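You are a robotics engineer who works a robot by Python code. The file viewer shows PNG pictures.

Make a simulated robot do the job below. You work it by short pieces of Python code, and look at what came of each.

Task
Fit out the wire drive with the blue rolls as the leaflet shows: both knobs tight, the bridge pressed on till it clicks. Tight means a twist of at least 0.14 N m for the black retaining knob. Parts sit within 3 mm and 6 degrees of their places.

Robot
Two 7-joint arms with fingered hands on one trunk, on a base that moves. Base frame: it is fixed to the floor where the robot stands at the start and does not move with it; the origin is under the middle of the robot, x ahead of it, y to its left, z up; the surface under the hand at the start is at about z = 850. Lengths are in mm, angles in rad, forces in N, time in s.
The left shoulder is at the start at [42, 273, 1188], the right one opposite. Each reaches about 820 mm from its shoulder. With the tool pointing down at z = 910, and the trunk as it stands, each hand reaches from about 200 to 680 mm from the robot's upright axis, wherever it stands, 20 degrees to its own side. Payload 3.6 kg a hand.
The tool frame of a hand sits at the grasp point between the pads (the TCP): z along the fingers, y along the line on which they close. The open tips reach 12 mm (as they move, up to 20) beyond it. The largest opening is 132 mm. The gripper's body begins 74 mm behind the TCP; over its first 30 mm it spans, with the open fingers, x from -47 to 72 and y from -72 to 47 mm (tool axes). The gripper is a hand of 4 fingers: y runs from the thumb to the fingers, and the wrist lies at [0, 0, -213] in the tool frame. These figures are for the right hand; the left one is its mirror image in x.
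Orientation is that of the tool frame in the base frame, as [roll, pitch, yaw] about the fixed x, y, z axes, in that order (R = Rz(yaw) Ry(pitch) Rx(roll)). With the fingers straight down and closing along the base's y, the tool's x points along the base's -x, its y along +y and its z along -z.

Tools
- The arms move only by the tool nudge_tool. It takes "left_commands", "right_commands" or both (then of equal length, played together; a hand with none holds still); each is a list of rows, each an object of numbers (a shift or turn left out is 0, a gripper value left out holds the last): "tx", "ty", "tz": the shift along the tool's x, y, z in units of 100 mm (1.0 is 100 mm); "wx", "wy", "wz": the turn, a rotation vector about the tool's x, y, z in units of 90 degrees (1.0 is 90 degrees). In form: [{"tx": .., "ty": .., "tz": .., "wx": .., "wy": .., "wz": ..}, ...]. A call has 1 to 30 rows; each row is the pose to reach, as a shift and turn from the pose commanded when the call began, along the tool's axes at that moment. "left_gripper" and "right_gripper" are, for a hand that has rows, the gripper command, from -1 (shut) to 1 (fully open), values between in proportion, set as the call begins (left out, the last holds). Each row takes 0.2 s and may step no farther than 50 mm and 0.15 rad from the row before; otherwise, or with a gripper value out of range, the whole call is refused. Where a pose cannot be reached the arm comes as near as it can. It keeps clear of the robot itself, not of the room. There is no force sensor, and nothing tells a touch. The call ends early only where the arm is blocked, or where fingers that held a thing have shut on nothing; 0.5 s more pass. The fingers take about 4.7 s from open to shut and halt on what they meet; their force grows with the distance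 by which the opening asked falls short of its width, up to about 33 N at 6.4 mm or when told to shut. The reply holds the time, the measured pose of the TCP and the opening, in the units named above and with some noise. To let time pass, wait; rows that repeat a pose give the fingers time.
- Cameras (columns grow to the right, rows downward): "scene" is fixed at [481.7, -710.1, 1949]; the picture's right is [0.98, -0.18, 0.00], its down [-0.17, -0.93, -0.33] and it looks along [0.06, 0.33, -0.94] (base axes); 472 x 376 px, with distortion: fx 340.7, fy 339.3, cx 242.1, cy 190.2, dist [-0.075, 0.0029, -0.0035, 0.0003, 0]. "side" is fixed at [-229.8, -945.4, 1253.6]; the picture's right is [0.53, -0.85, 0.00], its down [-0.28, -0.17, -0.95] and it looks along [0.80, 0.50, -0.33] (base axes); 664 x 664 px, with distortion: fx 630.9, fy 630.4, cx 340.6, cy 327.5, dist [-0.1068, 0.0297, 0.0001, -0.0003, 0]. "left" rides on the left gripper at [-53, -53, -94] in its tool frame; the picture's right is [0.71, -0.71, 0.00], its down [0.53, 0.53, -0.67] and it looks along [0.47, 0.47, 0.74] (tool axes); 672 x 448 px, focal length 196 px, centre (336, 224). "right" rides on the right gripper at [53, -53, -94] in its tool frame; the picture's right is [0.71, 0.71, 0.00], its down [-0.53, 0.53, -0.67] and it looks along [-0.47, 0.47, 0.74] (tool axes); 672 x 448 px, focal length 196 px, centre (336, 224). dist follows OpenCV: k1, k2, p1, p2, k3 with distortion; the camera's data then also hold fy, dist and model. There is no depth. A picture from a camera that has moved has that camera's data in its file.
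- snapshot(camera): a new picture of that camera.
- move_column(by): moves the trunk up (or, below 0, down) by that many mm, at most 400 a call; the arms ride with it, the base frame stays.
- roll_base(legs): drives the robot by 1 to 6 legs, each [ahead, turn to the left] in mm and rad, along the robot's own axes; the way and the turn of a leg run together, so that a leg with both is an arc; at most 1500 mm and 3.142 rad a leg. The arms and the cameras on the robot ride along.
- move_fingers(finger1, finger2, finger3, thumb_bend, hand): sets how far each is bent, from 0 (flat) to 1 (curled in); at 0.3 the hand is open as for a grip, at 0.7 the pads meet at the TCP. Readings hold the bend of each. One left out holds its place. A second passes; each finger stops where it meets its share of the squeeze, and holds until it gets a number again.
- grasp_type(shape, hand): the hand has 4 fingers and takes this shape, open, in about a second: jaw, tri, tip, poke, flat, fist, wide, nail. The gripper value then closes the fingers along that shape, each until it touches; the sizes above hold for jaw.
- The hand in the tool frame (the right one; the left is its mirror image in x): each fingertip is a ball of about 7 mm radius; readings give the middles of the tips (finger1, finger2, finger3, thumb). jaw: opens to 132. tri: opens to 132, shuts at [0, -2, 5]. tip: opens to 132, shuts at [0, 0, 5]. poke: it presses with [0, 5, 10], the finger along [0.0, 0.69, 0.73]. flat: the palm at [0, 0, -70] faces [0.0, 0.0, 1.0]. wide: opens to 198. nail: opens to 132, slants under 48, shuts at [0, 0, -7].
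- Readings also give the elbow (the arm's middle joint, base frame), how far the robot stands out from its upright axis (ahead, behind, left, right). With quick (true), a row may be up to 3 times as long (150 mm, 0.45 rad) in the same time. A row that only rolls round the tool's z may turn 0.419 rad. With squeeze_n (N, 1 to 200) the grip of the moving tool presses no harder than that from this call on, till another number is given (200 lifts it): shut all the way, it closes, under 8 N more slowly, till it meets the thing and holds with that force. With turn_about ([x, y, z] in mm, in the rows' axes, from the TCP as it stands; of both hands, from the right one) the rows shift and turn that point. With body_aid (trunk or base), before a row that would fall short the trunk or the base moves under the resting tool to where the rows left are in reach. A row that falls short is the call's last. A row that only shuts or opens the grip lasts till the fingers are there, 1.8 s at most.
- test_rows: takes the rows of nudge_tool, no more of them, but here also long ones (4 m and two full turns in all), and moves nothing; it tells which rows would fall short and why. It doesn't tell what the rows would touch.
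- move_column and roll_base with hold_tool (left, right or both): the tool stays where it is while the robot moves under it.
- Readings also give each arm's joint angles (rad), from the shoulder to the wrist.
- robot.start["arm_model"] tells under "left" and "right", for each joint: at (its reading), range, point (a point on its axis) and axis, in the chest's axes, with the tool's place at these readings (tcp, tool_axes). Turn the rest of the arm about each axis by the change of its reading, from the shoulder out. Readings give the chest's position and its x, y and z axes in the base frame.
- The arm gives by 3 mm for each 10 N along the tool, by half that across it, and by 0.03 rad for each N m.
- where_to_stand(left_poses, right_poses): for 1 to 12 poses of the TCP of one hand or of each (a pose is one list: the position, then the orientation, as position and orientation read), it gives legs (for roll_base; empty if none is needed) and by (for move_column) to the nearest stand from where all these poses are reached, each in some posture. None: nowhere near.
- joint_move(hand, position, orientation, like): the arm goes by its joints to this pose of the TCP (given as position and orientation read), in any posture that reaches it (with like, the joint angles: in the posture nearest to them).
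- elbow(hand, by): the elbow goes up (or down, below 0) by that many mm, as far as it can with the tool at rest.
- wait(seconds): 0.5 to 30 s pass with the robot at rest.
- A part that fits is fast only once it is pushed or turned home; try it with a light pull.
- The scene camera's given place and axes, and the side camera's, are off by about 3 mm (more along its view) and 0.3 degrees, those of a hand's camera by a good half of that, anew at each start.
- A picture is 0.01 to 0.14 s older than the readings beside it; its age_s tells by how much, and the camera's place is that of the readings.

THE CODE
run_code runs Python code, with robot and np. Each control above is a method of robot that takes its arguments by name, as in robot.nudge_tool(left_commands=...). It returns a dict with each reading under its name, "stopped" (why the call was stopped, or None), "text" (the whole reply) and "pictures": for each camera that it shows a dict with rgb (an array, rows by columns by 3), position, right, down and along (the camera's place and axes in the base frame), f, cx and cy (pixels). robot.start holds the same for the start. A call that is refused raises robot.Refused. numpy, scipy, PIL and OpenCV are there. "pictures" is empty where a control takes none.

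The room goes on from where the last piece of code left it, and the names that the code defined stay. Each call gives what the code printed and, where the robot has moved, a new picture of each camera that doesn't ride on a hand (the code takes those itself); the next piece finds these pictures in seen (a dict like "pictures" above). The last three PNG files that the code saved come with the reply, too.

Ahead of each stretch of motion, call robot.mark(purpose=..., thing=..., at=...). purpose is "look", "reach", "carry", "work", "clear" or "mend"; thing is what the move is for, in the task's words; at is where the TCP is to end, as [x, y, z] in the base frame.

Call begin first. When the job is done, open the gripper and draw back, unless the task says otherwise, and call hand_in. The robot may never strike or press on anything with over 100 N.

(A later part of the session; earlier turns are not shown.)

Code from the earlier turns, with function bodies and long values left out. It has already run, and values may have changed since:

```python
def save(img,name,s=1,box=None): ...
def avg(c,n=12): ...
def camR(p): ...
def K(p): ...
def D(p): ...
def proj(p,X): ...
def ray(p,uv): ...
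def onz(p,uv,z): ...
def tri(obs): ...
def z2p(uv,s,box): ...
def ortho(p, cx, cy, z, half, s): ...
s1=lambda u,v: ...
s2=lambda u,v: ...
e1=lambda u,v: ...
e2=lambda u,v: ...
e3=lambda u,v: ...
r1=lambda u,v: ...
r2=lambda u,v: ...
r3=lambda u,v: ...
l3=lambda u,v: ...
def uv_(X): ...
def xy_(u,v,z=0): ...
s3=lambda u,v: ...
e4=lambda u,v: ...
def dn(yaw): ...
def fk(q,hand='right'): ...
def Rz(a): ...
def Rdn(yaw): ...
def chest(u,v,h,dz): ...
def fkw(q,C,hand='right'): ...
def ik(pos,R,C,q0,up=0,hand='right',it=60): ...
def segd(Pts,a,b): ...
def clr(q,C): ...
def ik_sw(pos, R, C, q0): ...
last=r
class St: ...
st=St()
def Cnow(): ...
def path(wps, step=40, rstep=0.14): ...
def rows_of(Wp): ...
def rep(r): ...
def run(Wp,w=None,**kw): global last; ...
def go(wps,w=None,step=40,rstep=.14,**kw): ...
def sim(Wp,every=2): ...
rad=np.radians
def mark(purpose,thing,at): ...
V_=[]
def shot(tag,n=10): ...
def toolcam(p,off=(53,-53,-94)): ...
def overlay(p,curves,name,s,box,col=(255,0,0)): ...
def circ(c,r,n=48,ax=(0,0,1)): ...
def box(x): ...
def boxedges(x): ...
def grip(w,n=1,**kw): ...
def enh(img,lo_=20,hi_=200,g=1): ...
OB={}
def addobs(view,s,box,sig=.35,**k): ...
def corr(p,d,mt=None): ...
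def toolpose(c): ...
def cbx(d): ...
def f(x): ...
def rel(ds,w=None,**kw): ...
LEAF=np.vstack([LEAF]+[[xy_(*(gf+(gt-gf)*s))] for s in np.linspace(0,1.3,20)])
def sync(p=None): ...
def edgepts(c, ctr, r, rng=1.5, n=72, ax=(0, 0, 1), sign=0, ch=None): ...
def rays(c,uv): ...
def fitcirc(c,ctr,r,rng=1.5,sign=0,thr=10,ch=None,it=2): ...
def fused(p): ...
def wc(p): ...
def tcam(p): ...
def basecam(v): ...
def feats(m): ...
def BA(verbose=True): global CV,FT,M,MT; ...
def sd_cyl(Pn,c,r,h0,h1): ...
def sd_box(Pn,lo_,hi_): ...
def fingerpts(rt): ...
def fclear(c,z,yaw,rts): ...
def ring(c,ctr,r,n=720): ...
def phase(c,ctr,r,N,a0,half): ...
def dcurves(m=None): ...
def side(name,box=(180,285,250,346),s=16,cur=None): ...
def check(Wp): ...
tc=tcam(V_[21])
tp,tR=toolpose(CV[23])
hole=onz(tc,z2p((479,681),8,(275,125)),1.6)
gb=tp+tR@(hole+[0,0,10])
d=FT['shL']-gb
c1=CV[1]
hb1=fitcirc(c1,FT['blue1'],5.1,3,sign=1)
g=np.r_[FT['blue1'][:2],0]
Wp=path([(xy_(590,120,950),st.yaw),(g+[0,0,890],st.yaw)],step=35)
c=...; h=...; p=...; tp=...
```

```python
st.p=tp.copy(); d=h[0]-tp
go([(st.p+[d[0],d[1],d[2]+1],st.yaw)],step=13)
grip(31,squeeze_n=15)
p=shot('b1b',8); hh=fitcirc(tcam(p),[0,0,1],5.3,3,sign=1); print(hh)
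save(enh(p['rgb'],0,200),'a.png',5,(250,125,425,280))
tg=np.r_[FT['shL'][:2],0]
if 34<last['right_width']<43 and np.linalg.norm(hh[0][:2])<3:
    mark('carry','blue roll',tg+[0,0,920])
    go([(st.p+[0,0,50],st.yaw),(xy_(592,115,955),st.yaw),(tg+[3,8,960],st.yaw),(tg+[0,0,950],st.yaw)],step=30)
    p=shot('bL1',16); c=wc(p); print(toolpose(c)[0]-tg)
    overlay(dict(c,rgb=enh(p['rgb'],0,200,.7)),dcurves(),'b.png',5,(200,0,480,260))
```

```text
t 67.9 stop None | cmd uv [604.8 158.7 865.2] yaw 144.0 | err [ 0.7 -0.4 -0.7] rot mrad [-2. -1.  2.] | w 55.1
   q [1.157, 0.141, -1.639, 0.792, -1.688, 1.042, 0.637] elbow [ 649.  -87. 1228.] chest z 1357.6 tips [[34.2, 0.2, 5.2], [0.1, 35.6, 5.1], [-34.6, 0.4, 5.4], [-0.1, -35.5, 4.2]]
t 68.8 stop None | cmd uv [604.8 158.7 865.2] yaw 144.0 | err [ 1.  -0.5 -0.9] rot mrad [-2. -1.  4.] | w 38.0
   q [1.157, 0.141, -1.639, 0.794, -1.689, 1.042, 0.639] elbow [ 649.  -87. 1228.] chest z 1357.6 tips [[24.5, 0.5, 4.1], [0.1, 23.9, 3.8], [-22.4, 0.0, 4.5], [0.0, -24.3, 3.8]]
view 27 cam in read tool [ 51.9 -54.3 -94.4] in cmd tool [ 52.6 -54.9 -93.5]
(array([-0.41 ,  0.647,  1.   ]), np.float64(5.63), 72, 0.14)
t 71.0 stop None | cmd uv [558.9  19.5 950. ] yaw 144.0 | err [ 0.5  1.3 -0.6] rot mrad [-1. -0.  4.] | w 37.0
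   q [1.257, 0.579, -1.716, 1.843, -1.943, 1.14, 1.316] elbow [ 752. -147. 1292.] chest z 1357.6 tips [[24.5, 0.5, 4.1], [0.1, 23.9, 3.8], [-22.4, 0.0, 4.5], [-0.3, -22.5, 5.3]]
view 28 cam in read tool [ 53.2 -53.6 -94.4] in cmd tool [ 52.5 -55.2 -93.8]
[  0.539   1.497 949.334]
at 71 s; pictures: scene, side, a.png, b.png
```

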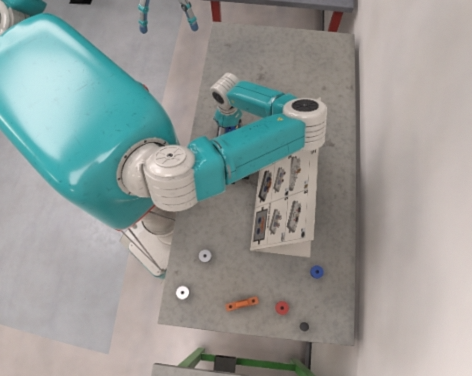

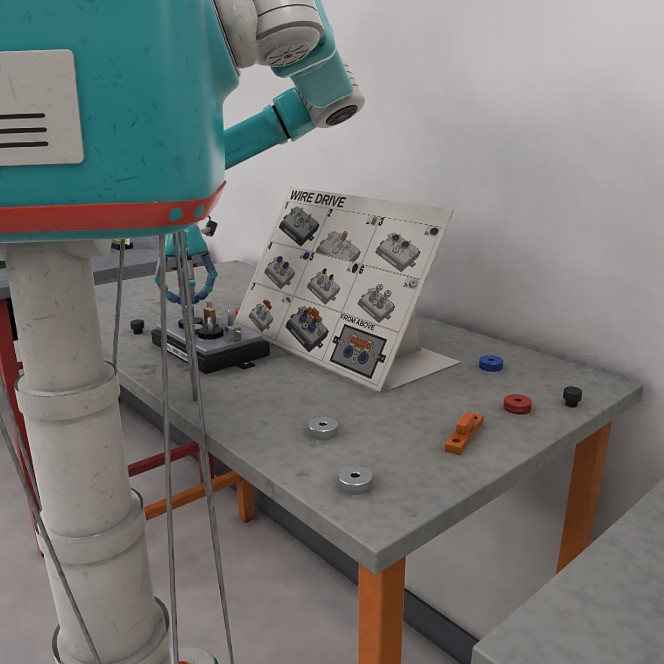

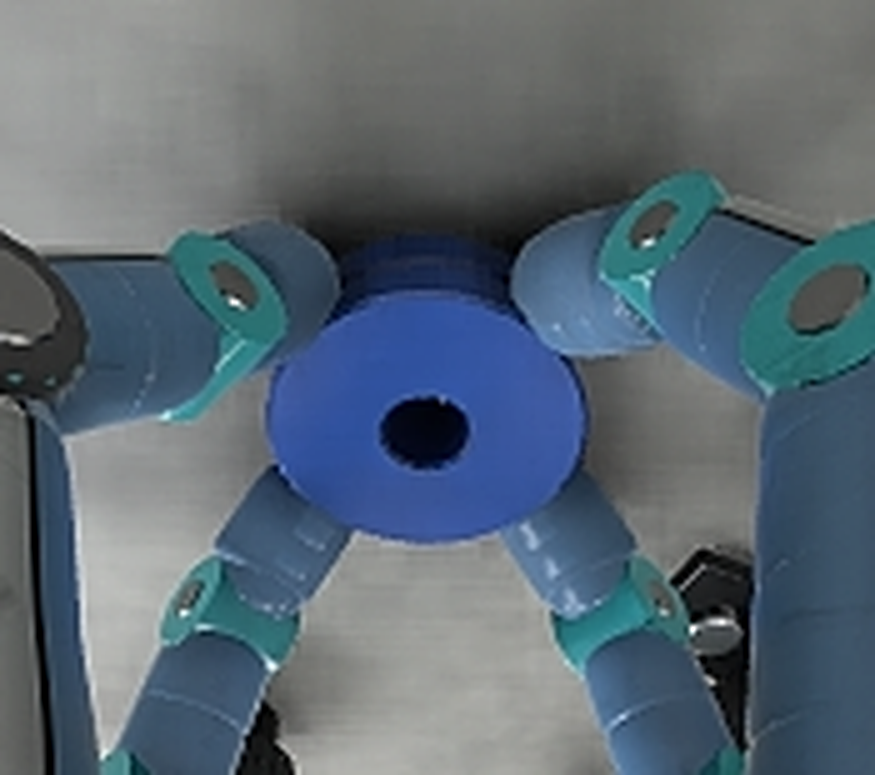

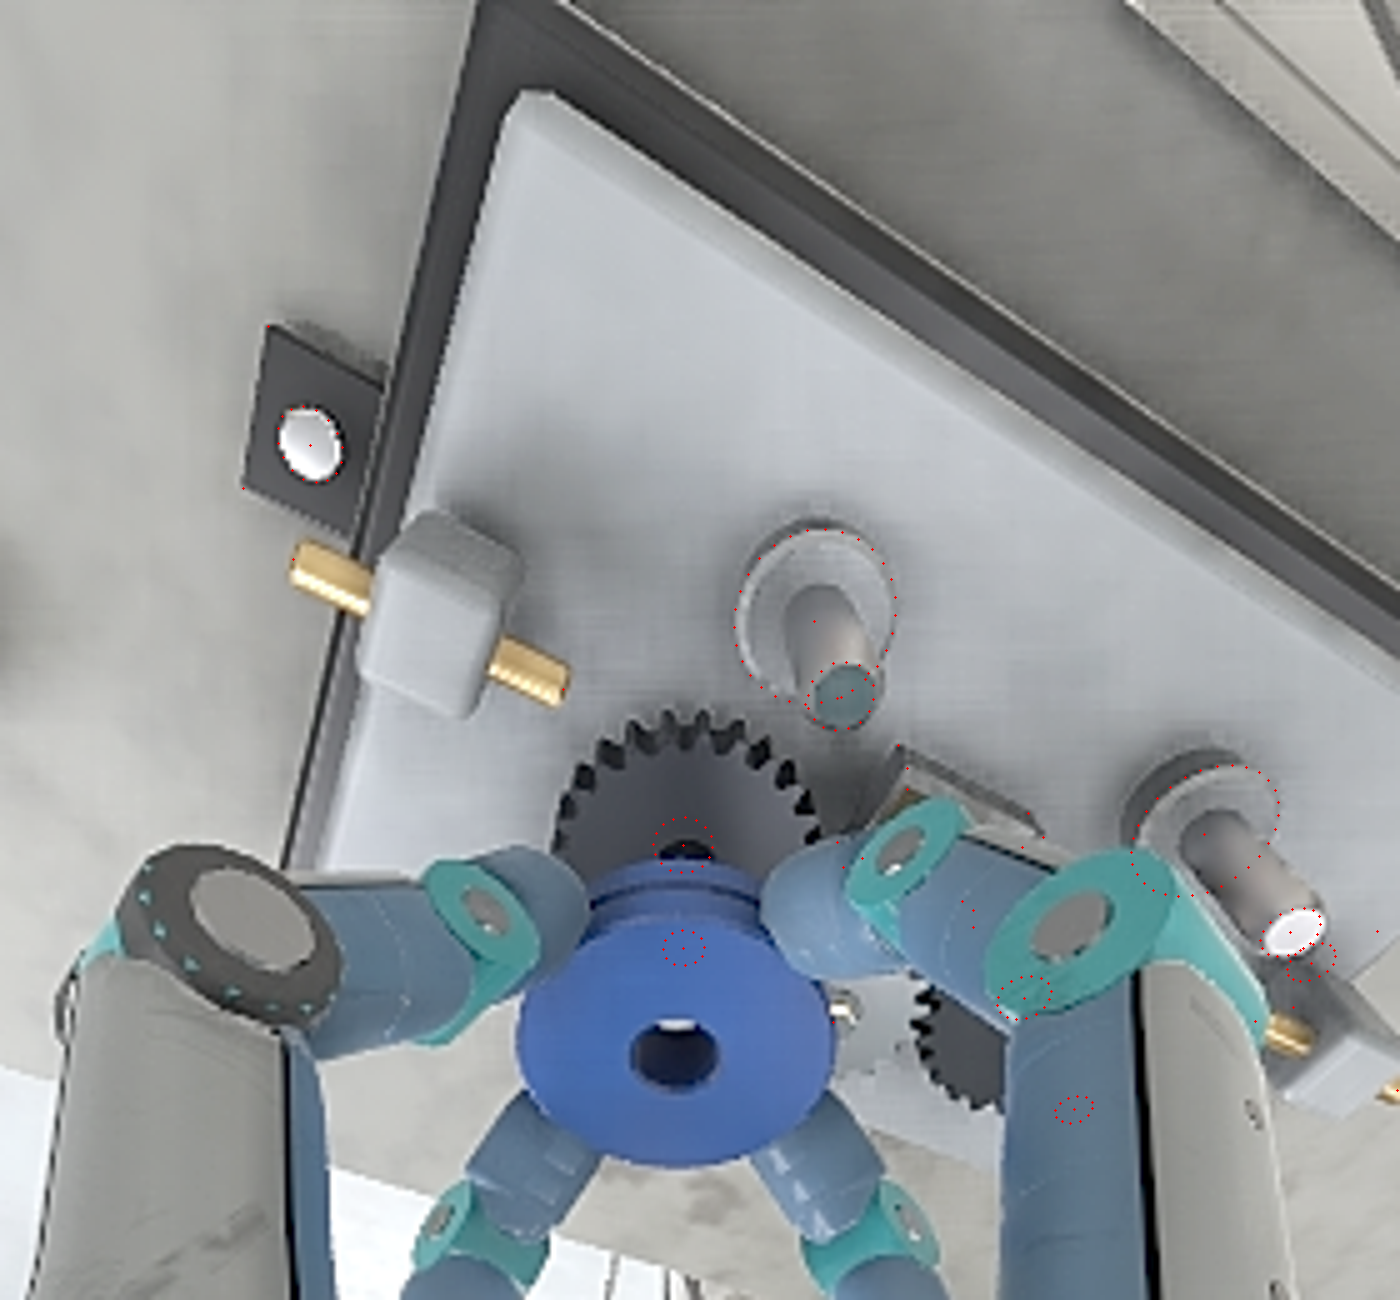

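```python
addobs(28,5,(200,0),.4,pinL=(843,695),pinR=(1294,933),colL=(817,617),boltL=(310,443),lugFL=(268,324),lugNL=(243,485),noL=(294,558),niL=(567,686),bFL=(899,745))
BA(False); tp,tR=toolpose(CV[28]); tc=tcam(V_[28])
def inhand(tc,z0,r0,rng=1.5):
    h=fitcirc(tc,[0,0,z0],r0,rng,sign=1); o=tc['position']; d=h[0]-o; a=np.array([-1,1,0])/2**.5
    return o+d*(-(o@a)/(d@a)),h
hole,h=inhand(tc,.5,5.5); print(hole,h,fitcirc(tc,hole,19.7,1))
gb=tp+tR@(hole+[0,0,13]); d=FT['shL']-gb; print(tp,d)
st.p=tp.copy()
rel([(d[0]*.7,d[1]*.7,d[2]+9),(d[0],d[1],d[2]+4),(d[0],d[1],d[2]+1),(d[0],d[1],d[2]-2),(d[0],d[1],d[2]-4.5),(d[0],d[1],d[2]-6.5)])
p=shot('bL2',16); c=wc(p); print(toolpose(c)[0])
save(enh(p['rgb'],0,200,.7),'b.png',10,(275,125,395,245))
```

```text
[0.176 0.176 0.975] (array([ 0.444, -0.087,  0.5  ]), np.float64(5.36), 58, 0.14) (array([0.309, 0.256, 0.975]), np.float64(19.85), 55, 0.18)
[ 541.853 -137.484  949.209] [ -0.253  -1.398 -12.596]
t 72.6 stop None | cmd uv [558.8  19.7 930.1] yaw 144.0 | err [-1.6 -2.2  0.4] rot mrad [-3.  1.  4.] | w 37.3
   q [1.237, 0.56, -1.747, 1.808, -1.963, 1.105, 1.316] elbow [ 750. -145. 1283.] chest z 1355.2 tips [[24.5, 0.5, 4.1], [0.1, 23.9, 3.8], [-22.4, 0.0, 4.5], [0.0, -22.7, 4.3]]
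view 29 cam in read tool [ 53.6 -54.9 -94.2] in cmd tool [ 53.2 -52.6 -94.5]
[ 540.555 -140.491  930.372]
at 73 s; pictures: scene, side, b.png
```

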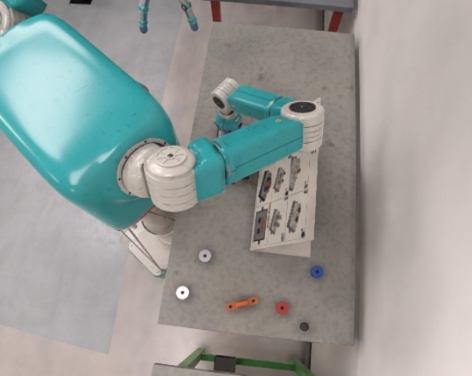

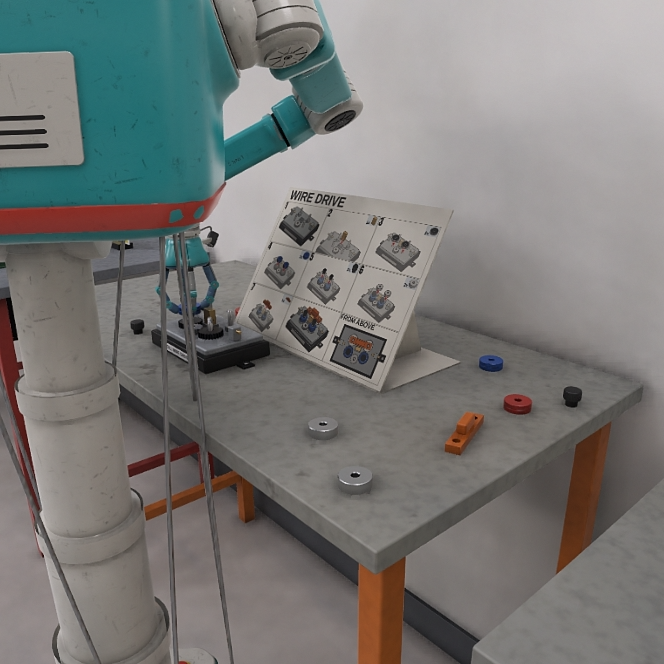

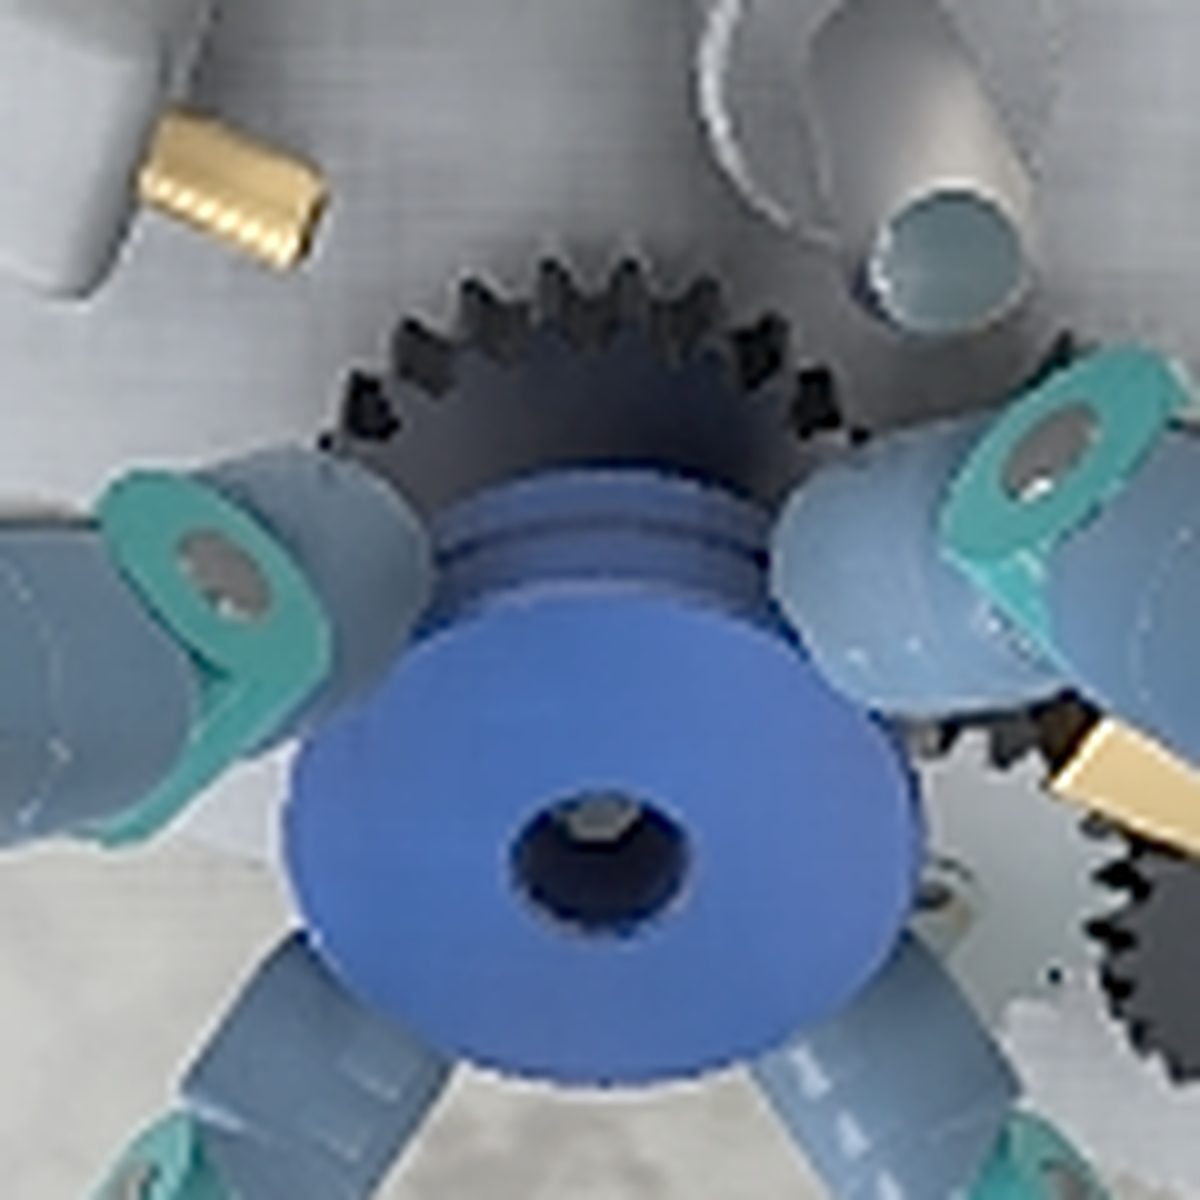

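```python
addobs(29,10,(275,125),.4,pinL=(947,262),niL=(314,227)); addobs(29,10,(275,125),.5,shL=(598,806))
BA(False); tp,tR=toolpose(CV[29]); gb=tp+tR@(hole+[0,0,13]); d=FT['shL']-gb; print(tp,d)
st.p=tp.copy()
rel([(d[0],d[1],-1),(d[0],d[1],-3),(d[0],d[1],-5.5)])
def zerr(): 
    p=robot.snapshot(camera='right')['pictures']['right']; p['rd']=last; e=toolpose(wc(p))[0]-st.p; print('zerr',e.round(1)); return e[2]
if zerr()<1.5:
    rel([(0,0,-3),(0,0,-6)]); zerr()
p=shot('bL3',10); save(enh(p['rgb'],0,200,.7),'b.png',8,(275,125,395,245))
```

```text
[ 541.414 -139.628  929.699] [0.147 0.666 7.133]
t 73.7 stop None | cmd uv [558.8  19.6 924.2] yaw 144.0 | err [ 0.7 -0.5  1. ] rot mrad [-0.  0.  4.] | w 37.3
   q [1.229, 0.555, -1.751, 1.794, -1.97, 1.098, 1.309] elbow [ 751. -145. 1283.] chest z 1355.3 tips [[24.5, 0.5, 4.1], [0.1, 23.9, 3.8], [-22.4, 0.0, 4.5], [0.0, -22.7, 4.3]]
zerr [0.2 0.1 1. ]
t 74.6 stop None | cmd uv [558.8  19.6 918.2] yaw 144.0 | err [-0.7 -0.3 -0.3] rot mrad [-3.  1.  4.] | w 37.3
   q [1.218, 0.545, -1.754, 1.777, -1.977, 1.093, 1.306] elbow [ 751. -143. 1278.] chest z 1355.3 tips [[24.5, 0.5, 4.1], [0.1, 23.9, 3.8], [-22.4, 0.0, 4.5], [0.0, -22.7, 4.3]]
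zerr [-0.  -0.5 -0. ]
view 30 cam in read tool [ 54.5 -53.8 -95.1] in cmd tool [ 53.8 -53.6 -94.7]
at 75 s; pictures: scene, side, b.png
```

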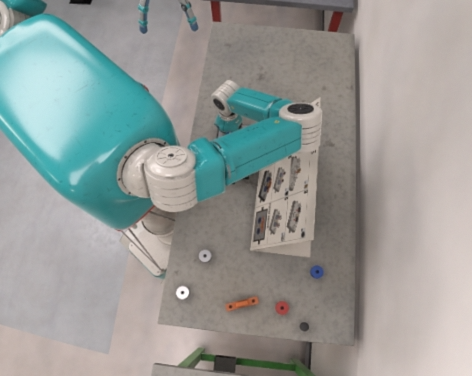

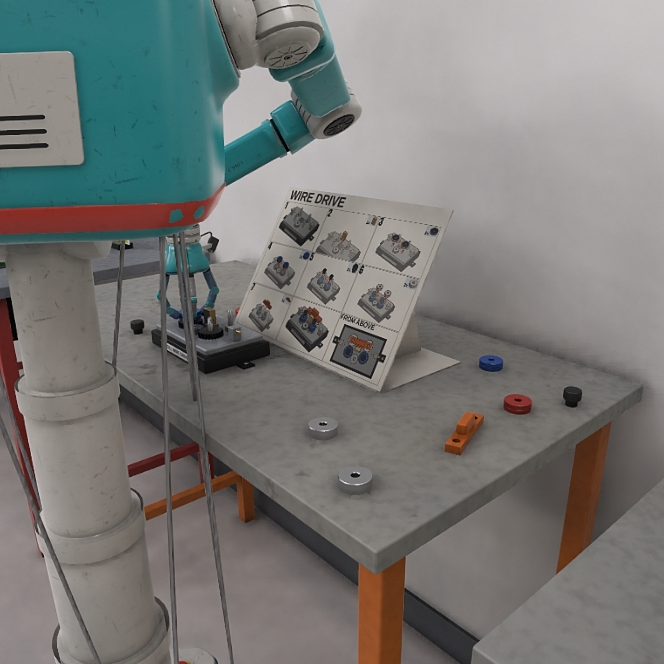

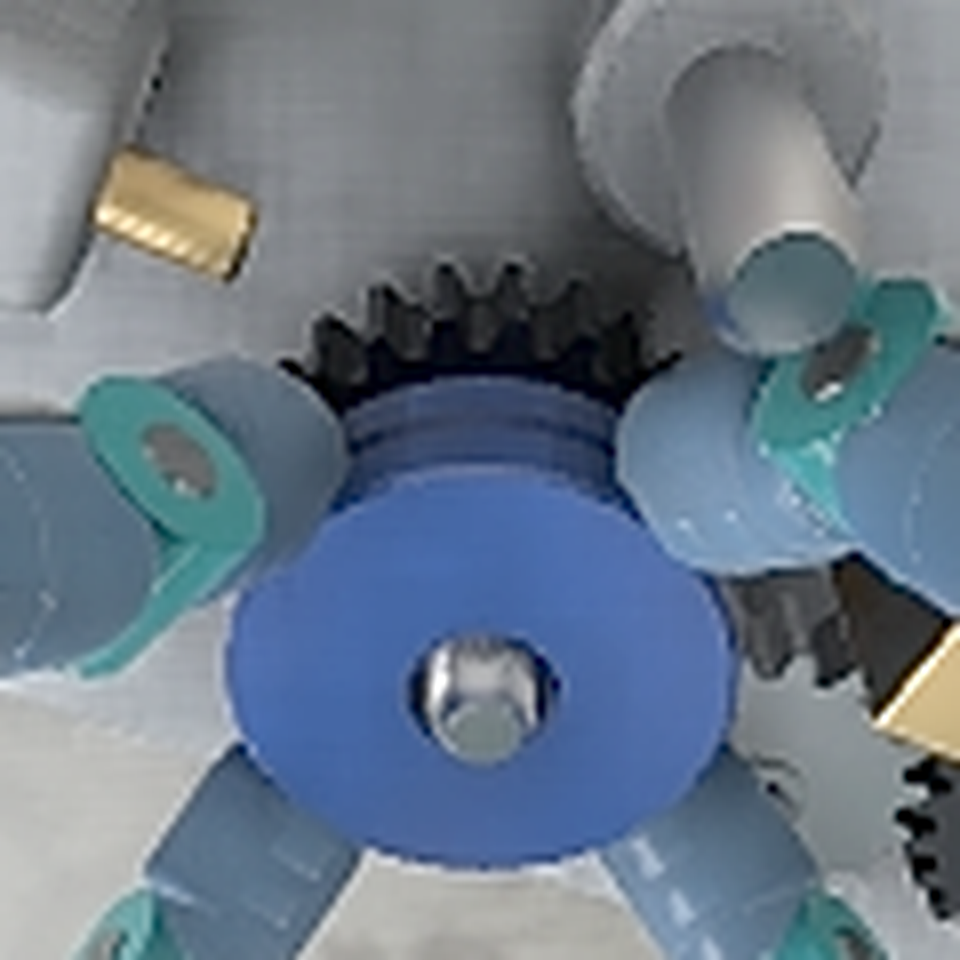

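```python
mark('clear','blue roll',st.p+[0,0,42])
rel([(0,0,0),(0,0,0),(0,0,1),(0,0,5),(0,0,18),(0,0,42)],w=46)
p=shot('bL4',12); c=wc(p); sync()
overlay(dict(c,rgb=enh(p['rgb'],0,200,.7)),[circ(FT['sbL']+[0,0,23],19.8)],'b.png',7,(270,100,410,220))
def clr(q,C):
    p,a,t,R=fkw(q,C)
    d=LEAF-p[5]; ax=d@a[5]; rr=np.linalg.norm(d-ax[:,None]*a[5],axis=1)
    w=np.hypot(np.maximum(np.abs(ax)-45,0),np.maximum(rr-37,0)).min()
    return dict(fore=round(segd(LEAF,p[4],p[5])-46),wrist=round(w),elb=round(segd(LEAF,p[3]-a[3]*30,p[3]+a[3]*30)-58),hand=round(min(segd(LEAF,p[5],t)-34,segd(LEAF,t-R[:,2]*90,t-R[:,2]*35)-58)),cam=round(np.linalg.norm(LEAF-(t+R@[58,-58,-100]),axis=1).min()-22))
g=np.r_[FT['blue2'][:2],0]; print(uv_(g))
wps=[(xy_(675,-85,1122),rad(160)),(xy_(820,-260,1170),rad(185)),(xy_(905,-410,1105),rad(205)),(xy_(905,-428,970),rad(208)),(g+[0,0,890],rad(208))]
Wp=path(wps,step=45); sim(np.vstack([Wp,np.r_[g+[0,0,865],rad(208)]]),1)
```

```text
t 76.9 stop None | cmd uv [558.8  19.6 960.2] yaw 144.0 | err [-0.3 -0.2  0.4] rot mrad [-1. -0.  2.] | w 48.0
   q [1.283, 0.6, -1.709, 1.881, -1.922, 1.15, 1.328] elbow [ 758. -144. 1303.] chest z 1355.3 tips [[30.4, 0.5, 4.7], [0.1, 30.5, 4.7], [-29.2, -0.5, 4.8], [0.0, -29.0, 4.9]]
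view 31 cam in read tool [ 53.1 -52.8 -95.5] in cmd tool [ 52.8 -52.6 -95.9]
sync [-0.4 -0.3  0.7]
[ 882.206 -405.615    0.   ]
0 [567.  13. 978.] [ 1.31  0.65 -1.7   1.93 -1.9   1.16  1.31] 0.0 elb [ 768. -155. 1315.] {'fore': 142, 'wrist': 204, 'elb': 125, 'hand': 112, 'cam': 116}
1 [ 583.    1. 1008.] [ 1.35  0.74 -1.68  2.02 -1.85  1.17  1.26] 0.0 elb [ 783. -172. 1340.] {'fore': 158, 'wrist': 205, 'elb': 146, 'hand': 113, 'cam': 119}
2 [ 604.  -16. 1044.] [ 1.41  0.87 -1.66  2.12 -1.78  1.19  1.17] 0.0 elb [ 799. -199. 1369.] {'fore': 180, 'wrist': 205, 'elb': 173, 'hand': 113, 'cam': 120}
3 [ 626.  -37. 1076.] [ 1.45  1.01 -1.64  2.21 -1.71  1.2   1.05] 0.0 elb [ 811. -233. 1397.] {'fore': 199, 'wrist': 208, 'elb': 199, 'hand': 109, 'cam': 119}
4 [ 652.  -61. 1104.] [ 1.49  1.16 -1.63  2.28 -1.64  1.22  0.89] 0.0 elb [ 819. -275. 1420.] {'fore': 214, 'wrist': 212, 'elb': 222, 'hand': 101, 'cam': 116}
5 [ 680.  -90. 1125.] [ 1.51  1.32 -1.63  2.32 -1.59  1.22  0.7 ] 0.0 elb [ 820. -323. 1436.] {'fore': 219, 'wrist': 213, 'elb': 238, 'hand': 87, 'cam': 115}
6 [ 709. -121. 1139.] [ 1.51  1.49 -1.63  2.35 -1.54  1.23  0.47] 0.0 elb [ 814. -373. 1447.] {'fore': 218, 'wrist': 215, 'elb': 250, 'hand': 69, 'cam': 116}
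7 [ 738. -153. 1151.] [ 1.51  1.65 -1.63  2.36 -1.5   1.24  0.23] 0.0 elb [ 801. -421. 1455.] {'fore': 219, 'wrist': 219, 'elb': 265, 'hand': 52, 'cam': 121}
8 [ 766. -187. 1161.] [ 1.5   1.8  -1.64  2.34 -1.46  1.25 -0.03] 0.0 elb [ 783. -463. 1460.] {'fore': 221, 'wrist': 225, 'elb': 282, 'hand': 38, 'cam': 127}
9 [ 793. -222. 1167.] [ 1.49  1.93 -1.65  2.3  -1.43  1.26 -0.29] 0.0 elb [ 761. -497. 1464.] {'fore': 224, 'wrist': 231, 'elb': 301, 'hand': 27, 'cam': 134}
10 [ 819. -259. 1170.] [ 1.47  2.04 -1.67  2.24 -1.41  1.26 -0.56] 0.0 elb [ 739. -524. 1466.] {'fore': 225, 'wrist': 234, 'elb': 319, 'hand': 24, 'cam': 139}
11 [ 843. -296. 1166.] [ 1.44  2.12 -1.71  2.18 -1.4   1.24 -0.81] 0.0 elb [ 721. -543. 1467.] {'fore': 222, 'wrist': 230, 'elb': 335, 'hand': 25, 'cam': 140}
12 [ 865. -334. 1155.] [ 1.41  2.18 -1.76  2.09 -1.39  1.2  -1.06] 0.0 elb [ 707. -555. 1468.] {'fore': 214, 'wrist': 219, 'elb': 347, 'hand': 29, 'cam': 136}
13 [ 885. -371. 1139.] [ 1.38  2.2  -1.83  2.   -1.37  1.14 -1.29] 0.0 elb [ 700. -561. 1469.] {'fore': 204, 'wrist': 206, 'elb': 354, 'hand': 34, 'cam': 128}
14 [ 902. -404. 1115.] [ 1.36  2.19 -1.93  1.89 -1.34  1.04 -1.5 ] 0.0 elb [ 702. -560. 1467.] {'fore': 190, 'wrist': 186, 'elb': 354, 'hand': 44, 'cam': 115}
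15 [ 907. -418. 1073.] [ 1.33  2.12 -2.05  1.83 -1.33  0.89 -1.59] 0.0 elb [ 718. -548. 1462.] {'fore': 157, 'wrist': 150, 'elb': 344, 'hand': 47, 'cam': 88}
16 [ 907. -424. 1029.] [ 1.29  2.02 -2.17  1.77 -1.29  0.72 -1.63] 0.0 elb [ 740. -529. 1454.] {'fore': 123, 'wrist': 113, 'elb': 327, 'hand': 51, 'cam': 69}
17 [ 906. -428.  984.] [ 1.23  1.88 -2.28  1.7  -1.2   0.54 -1.68] 0.0 elb [ 766. -503. 1439.] {'fore': 93, 'wrist': 81, 'elb': 302, 'hand': 58, 'cam': 70}
18 [ 900. -424.  940.] [ 1.13  1.74 -2.32  1.64 -1.09  0.38 -1.72] 0.0 elb [ 788. -473. 1415.] {'fore': 65, 'wrist': 56, 'elb': 267, 'hand': 69, 'cam': 85}
19 [ 889. -413.  907.] [ 1.07  1.62 -2.34  1.62 -1.07  0.28 -1.66] 0.0 elb [ 802. -451. 1394.] {'fore': 42, 'wrist': 41, 'elb': 238, 'hand': 54, 'cam': 85}
20 [ 882. -406.  890.] [ 1.05  1.56 -2.37  1.61 -1.08  0.22 -1.61] 0.0 elb [ 808. -438. 1381.] {'fore': 31, 'wrist': 31, 'elb': 221, 'hand': 44, 'cam': 67}
21 [ 882. -406.  865.] [ 0.94  1.5  -2.29  1.53 -1.01  0.2  -1.67] 0.0 elb [ 810. -431. 1357.] {'fore': 30, 'wrist': 30, 'elb': 196, 'hand': 51, 'cam': 56}
every row is in reach
right fingertips at the last pose, as now bent (base frame): [[759.0, -624.0, 860.0], [746.0, -664.0, 860.0], [707.0, -652.0, 860.0], [719.0, -612.0, 860.0]]
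at 77 s; pictures: scene, side, b.png
```

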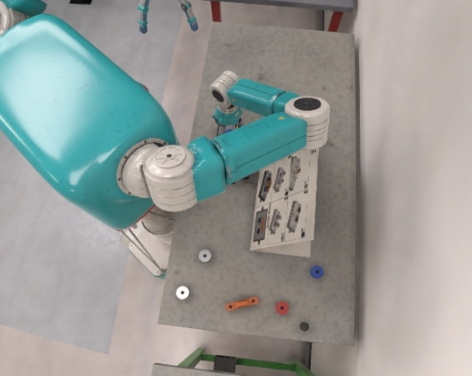

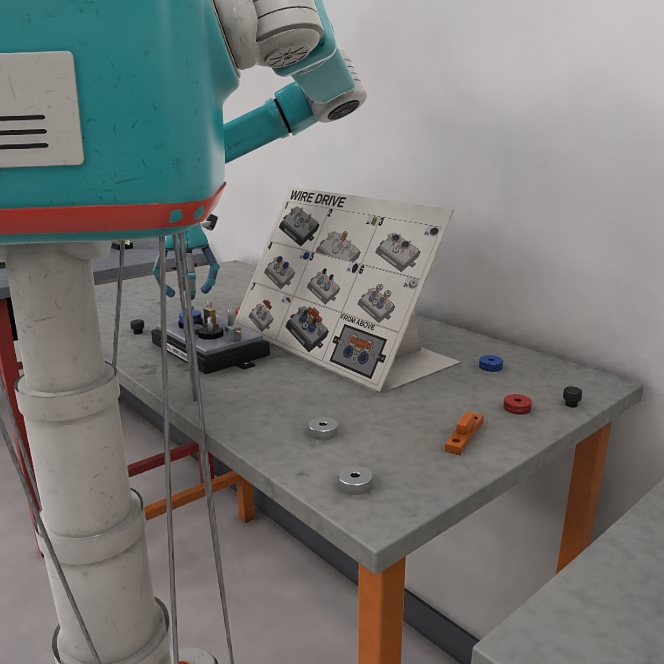

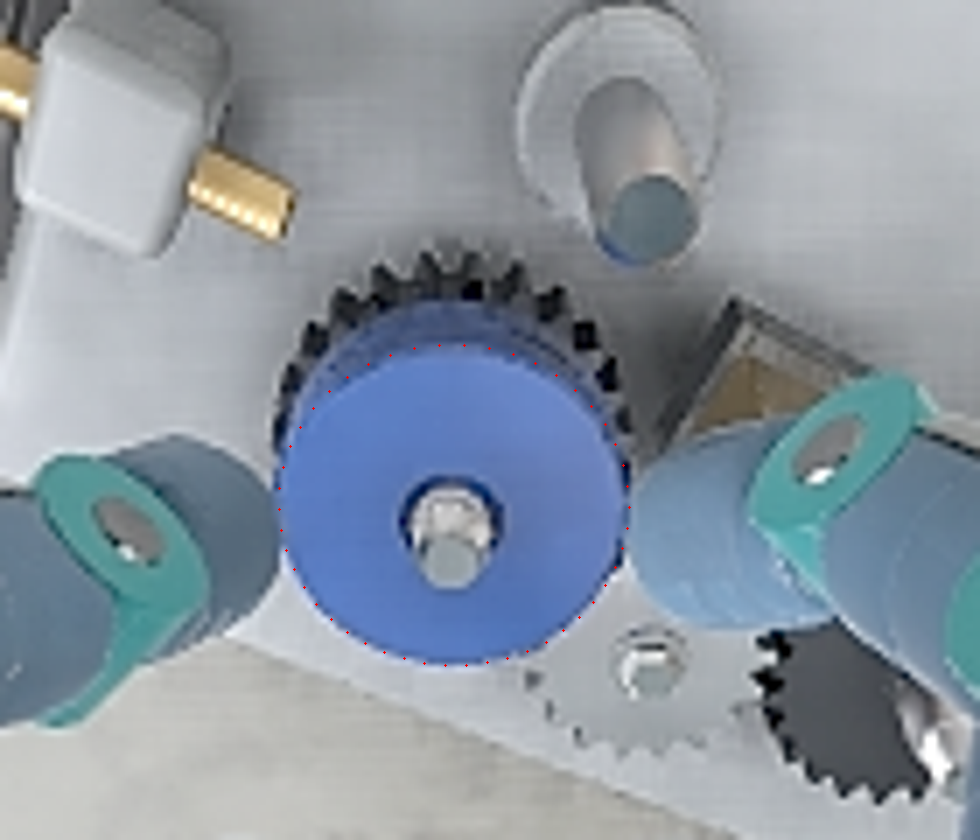

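```python
mark('reach','blue roll',g+[0,0,865]); run(Wp,w=56)
p=shot('b2a',12); c=wc(p); tp=toolpose(c)[0]; h=fitcirc(c,FT['blue2'],5.3,3,sign=1); print(tp,h,h[0]-tp)
print(clr(np.array(last['right_joint angles']),Cnow()))
save(enh(p['rgb'],0,200),'a.png',5,(230,105,445,280))
```

```text
t 81.6 stop None | cmd uv [ 882.2 -405.6  890. ] yaw 208.0 | err [ 1.4 -1.5 -0.4] rot mrad [-4. -2. -3.] | w 57.3
   q [0.918, 1.606, -2.173, 1.609, -1.239, 0.284, -1.506] elbow [ 798. -455. 1376.] chest z 1356.0 tips [[35.2, 0.1, 5.4], [-0.4, 33.9, 4.7], [-35.3, 0.3, 5.1], [-0.4, -34.3, 5.7]]
view 32 cam in read tool [ 52.9 -52.6 -95.4] in cmd tool [ 53.6 -50.9 -94.8]
[ 733.145 -640.086  890.093] (array([ 731.252, -639.014,  864.309]), np.float64(5.52), 72, 0.11) [ -1.893   1.072 -25.785]
{'fore': 35, 'wrist': 35, 'elb': 225, 'hand': 47, 'cam': 71}
at 82 s; pictures: scene, side, a.png
```

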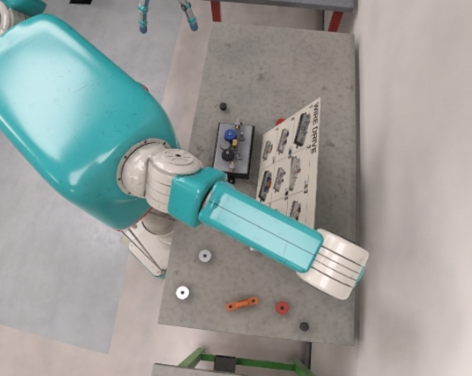

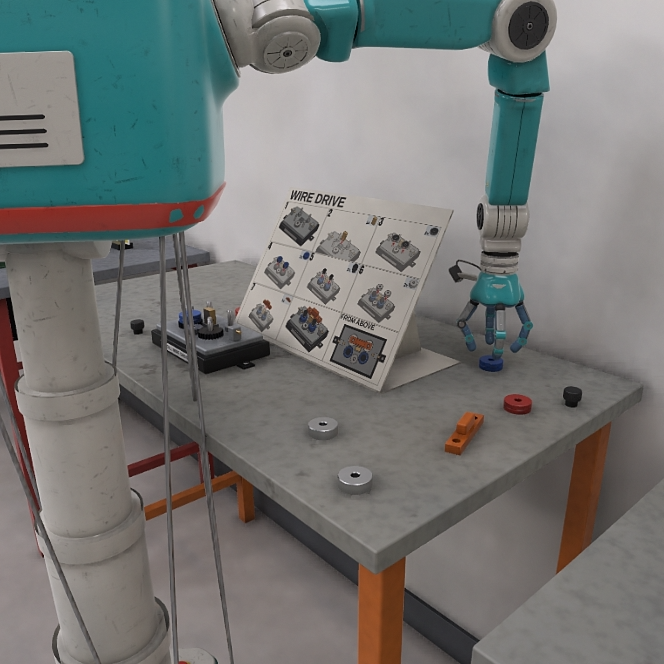

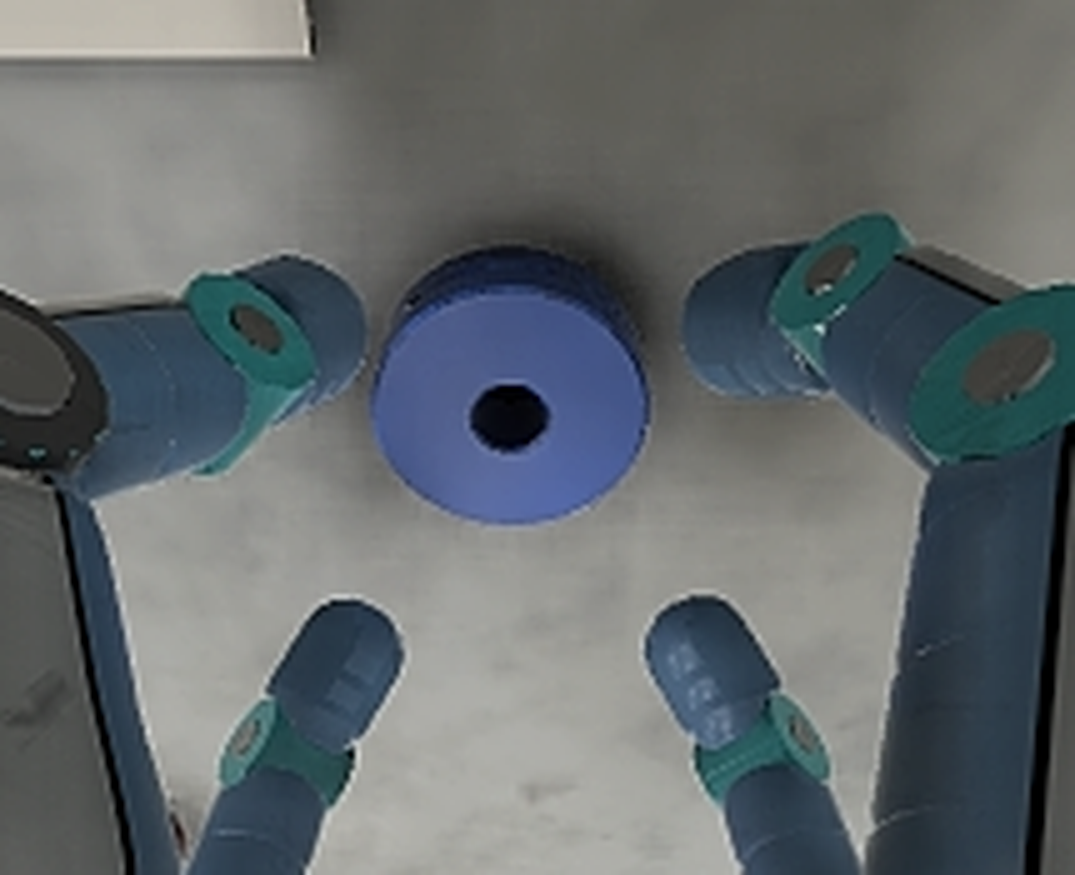

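```python
st.p=tp.copy(); d=h[0]-tp
go([(st.p+[d[0],d[1],d[2]+1.3],st.yaw)],step=13)
grip(31,squeeze_n=15)
p=shot('b2b',8); hh=fitcirc(tcam(p),[0,0,1],5.3,3,sign=1); print(hh)
save(enh(p['rgb'],0,200),'a.png',5,(250,125,425,280))
tg=np.r_[FT['shR'][:2],0]
if 34<last['right_width']<43 and np.linalg.norm(hh[0][:2])<3:
    Wp=path([(st.p+[0,0,30],st.yaw),(xy_(903,-425,970),st.yaw),(xy_(905,-405,1108),rad(205)),(xy_(820,-255,1174),rad(198)),(xy_(670,-110,1120),rad(191)),(tg+[2,-2,990],rad(187)),(tg+[0,0,950],rad(187))],step=42)
    if check(Wp):
        mark('carry','blue roll',tg+[0,0,920]); run(Wp)
        p=shot('bR1',16); c=wc(p); print(toolpose(c)[0]-tg)
        overlay(dict(c,rgb=enh(p['rgb'],0,200,.7)),dcurves(),'b.png',5,(200,0,480,260))
```

```text
t 82.4 stop None | cmd uv [ 881.9 -406.6  865.6] yaw 208.0 | err [-2.1  1.8  0.8] rot mrad [-4. -2. -3.] | w 57.3
   q [0.857, 1.534, -2.155, 1.555, -1.21, 0.241, -1.51] elbow [ 804. -447. 1360.] chest z 1356.0 tips [[35.2, 0.1, 5.4], [-0.4, 33.9, 4.7], [-35.3, 0.3, 5.1], [-0.4, -34.3, 5.7]]
t 83.5 stop None | cmd uv [ 881.9 -406.6  865.6] yaw 208.0 | err [-2.   1.7  0.4] rot mrad [-4. -2. -3.] | w 39.6
   q [0.855, 1.534, -2.155, 1.553, -1.21, 0.241, -1.511] elbow [ 804. -447. 1360.] chest z 1356.0 tips [[23.6, -0.9, 4.3], [0.0, 23.1, 3.4], [-23.9, 0.1, 4.6], [0.0, -24.0, 4.8]]
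view 33 cam in read tool [ 54.  -52.6 -94.9] in cmd tool [ 53.2 -55.3 -95.1]
(array([ 0.08 , -0.425,  1.   ]), np.float64(5.42), 71, 0.19)
min leaflet clearance 28 ik err 0.0 elbow max u 824 margin [1.56 0.37 0.39 0.11 0.75 0.73 1.36] every row is in reach
t 88.5 stop None | cmd uv [558.8 -52.4 950. ] yaw 187.0 | err [-0.9  3.5 -0.1] rot mrad [ 2. -1.  2.] | w 40.0
   q [1.098, 0.726, -1.655, 2.103, -2.128, 1.257, 0.66] elbow [ 779. -203. 1268.] chest z 1357.3 tips [[23.6, -0.9, 4.3], [0.0, 23.1, 3.4], [-23.9, 0.1, 4.6], [-0.5, -23.4, 4.5]]
view 34 cam in read tool [ 53.2 -53.  -94.2] in cmd tool [ 52.5 -56.5 -94.2]
[ -0.976   3.314 949.756]
at 89 s; pictures: scene, side, a.png, b.png
```

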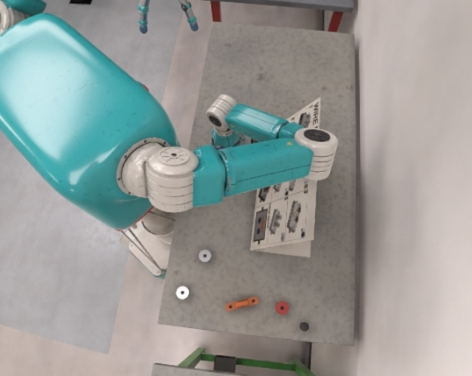

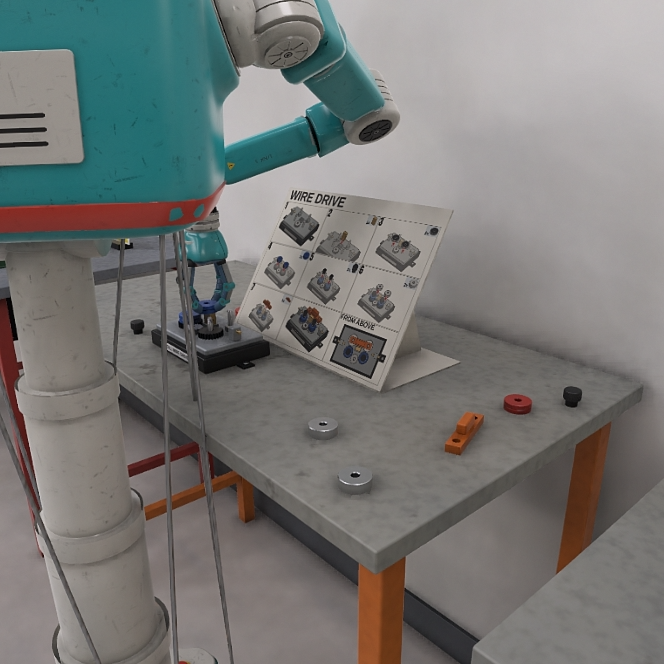

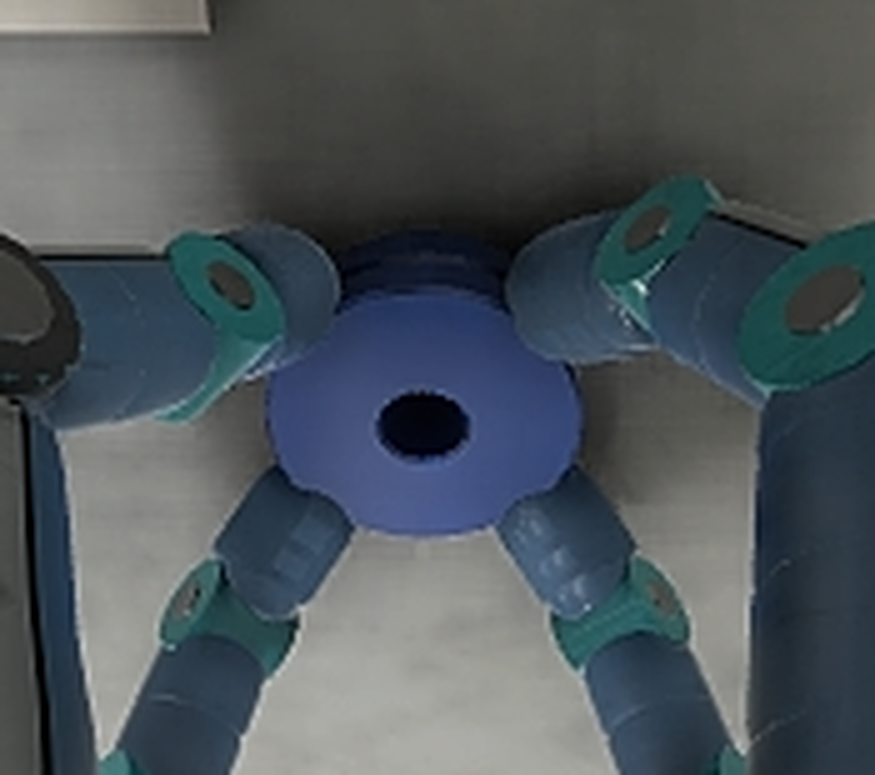

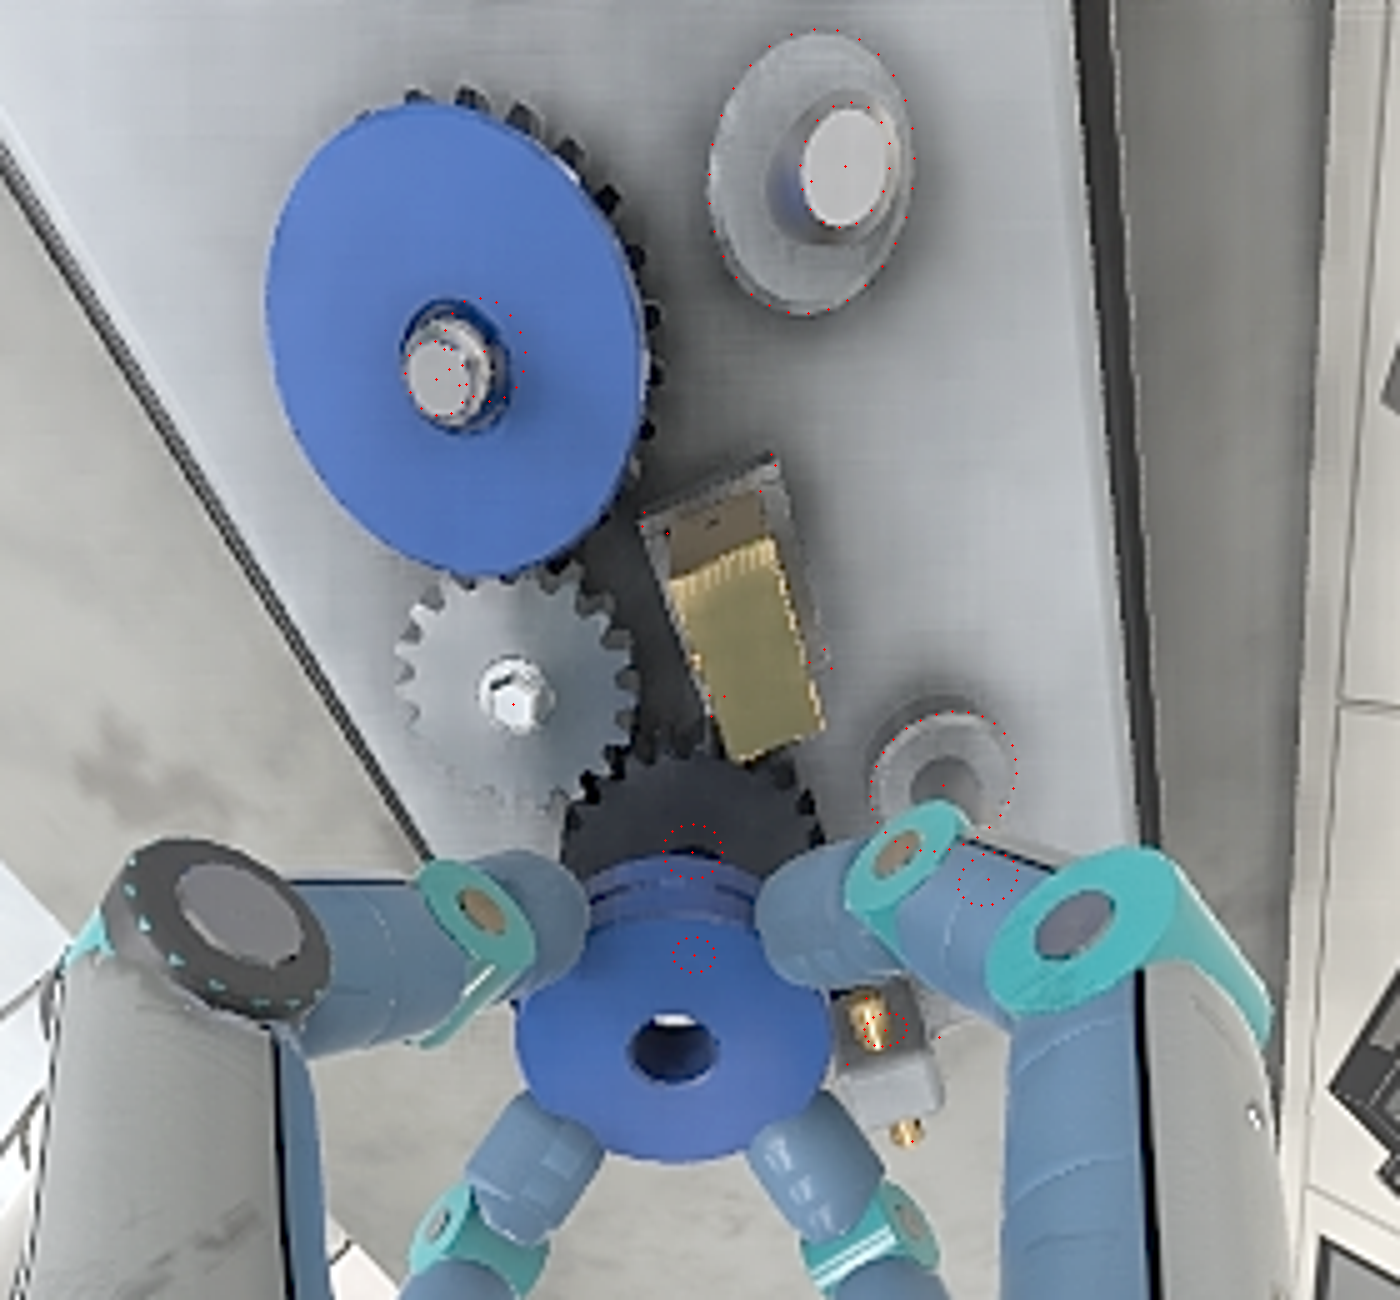

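```python
addobs(34,5,(200,0),.4,pinL=(848,168),colL=(812,172),shL=(436,378),pinion=(515,706),colR=(944,777),oFL=(777,467),oNL=(639,523),noR=(908,1138))
BA(False); tp,tR=toolpose(CV[34]); tc=tcam(V_[34])
hole,h=inhand(tc,1.5,5.5); print(hole,h,fitcirc(tc,hole,19.7,1))
gb=tp+tR@(hole+[0,0,13]); d=FT['shR']-gb; print(tp,d)
st.p=tp.copy()
rel([(d[0]*.7,d[1]*.7,d[2]+9),(d[0],d[1],d[2]+5),(d[0],d[1],d[2]+2),(d[0],d[1],d[2]-1),(d[0],d[1],d[2]-4),(d[0],d[1],d[2]-6.5)])
p=shot('bR2',16); c=wc(p); print(toolpose(c)[0])
save(enh(p['rgb'],0,200,.7),'b.png',6,(220,0,420,240))
```

```text
[0.028 0.028 1.898] (array([ 0.252, -0.19 ,  1.5  ]), np.float64(5.32), 59, 0.14) (array([0.053, 0.035, 1.898]), np.float64(19.79), 45, 0.15)
[ 520.179 -204.819  949.979] [  1.098  -3.15  -12.101]
t 90.1 stop None | cmd uv [558.8 -52.3 931.4] yaw 187.0 | err [ 0.2 -1.2 -0.5] rot mrad [ 4. -1.  2.] | w 40.0
   q [1.061, 0.717, -1.676, 2.065, -2.168, 1.229, 0.644] elbow [ 777. -208. 1260.] chest z 1357.3 tips [[23.6, -0.9, 4.3], [0.0, 23.1, 3.4], [-23.1, 0.1, 3.2], [-0.5, -23.4, 4.5]]
view 35 cam in read tool [ 53.5 -53.  -94.8] in cmd tool [ 53.4 -51.5 -94.5]
[ 521.669 -209.333  931.042]
at 90 s; pictures: scene, side, b.png
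```

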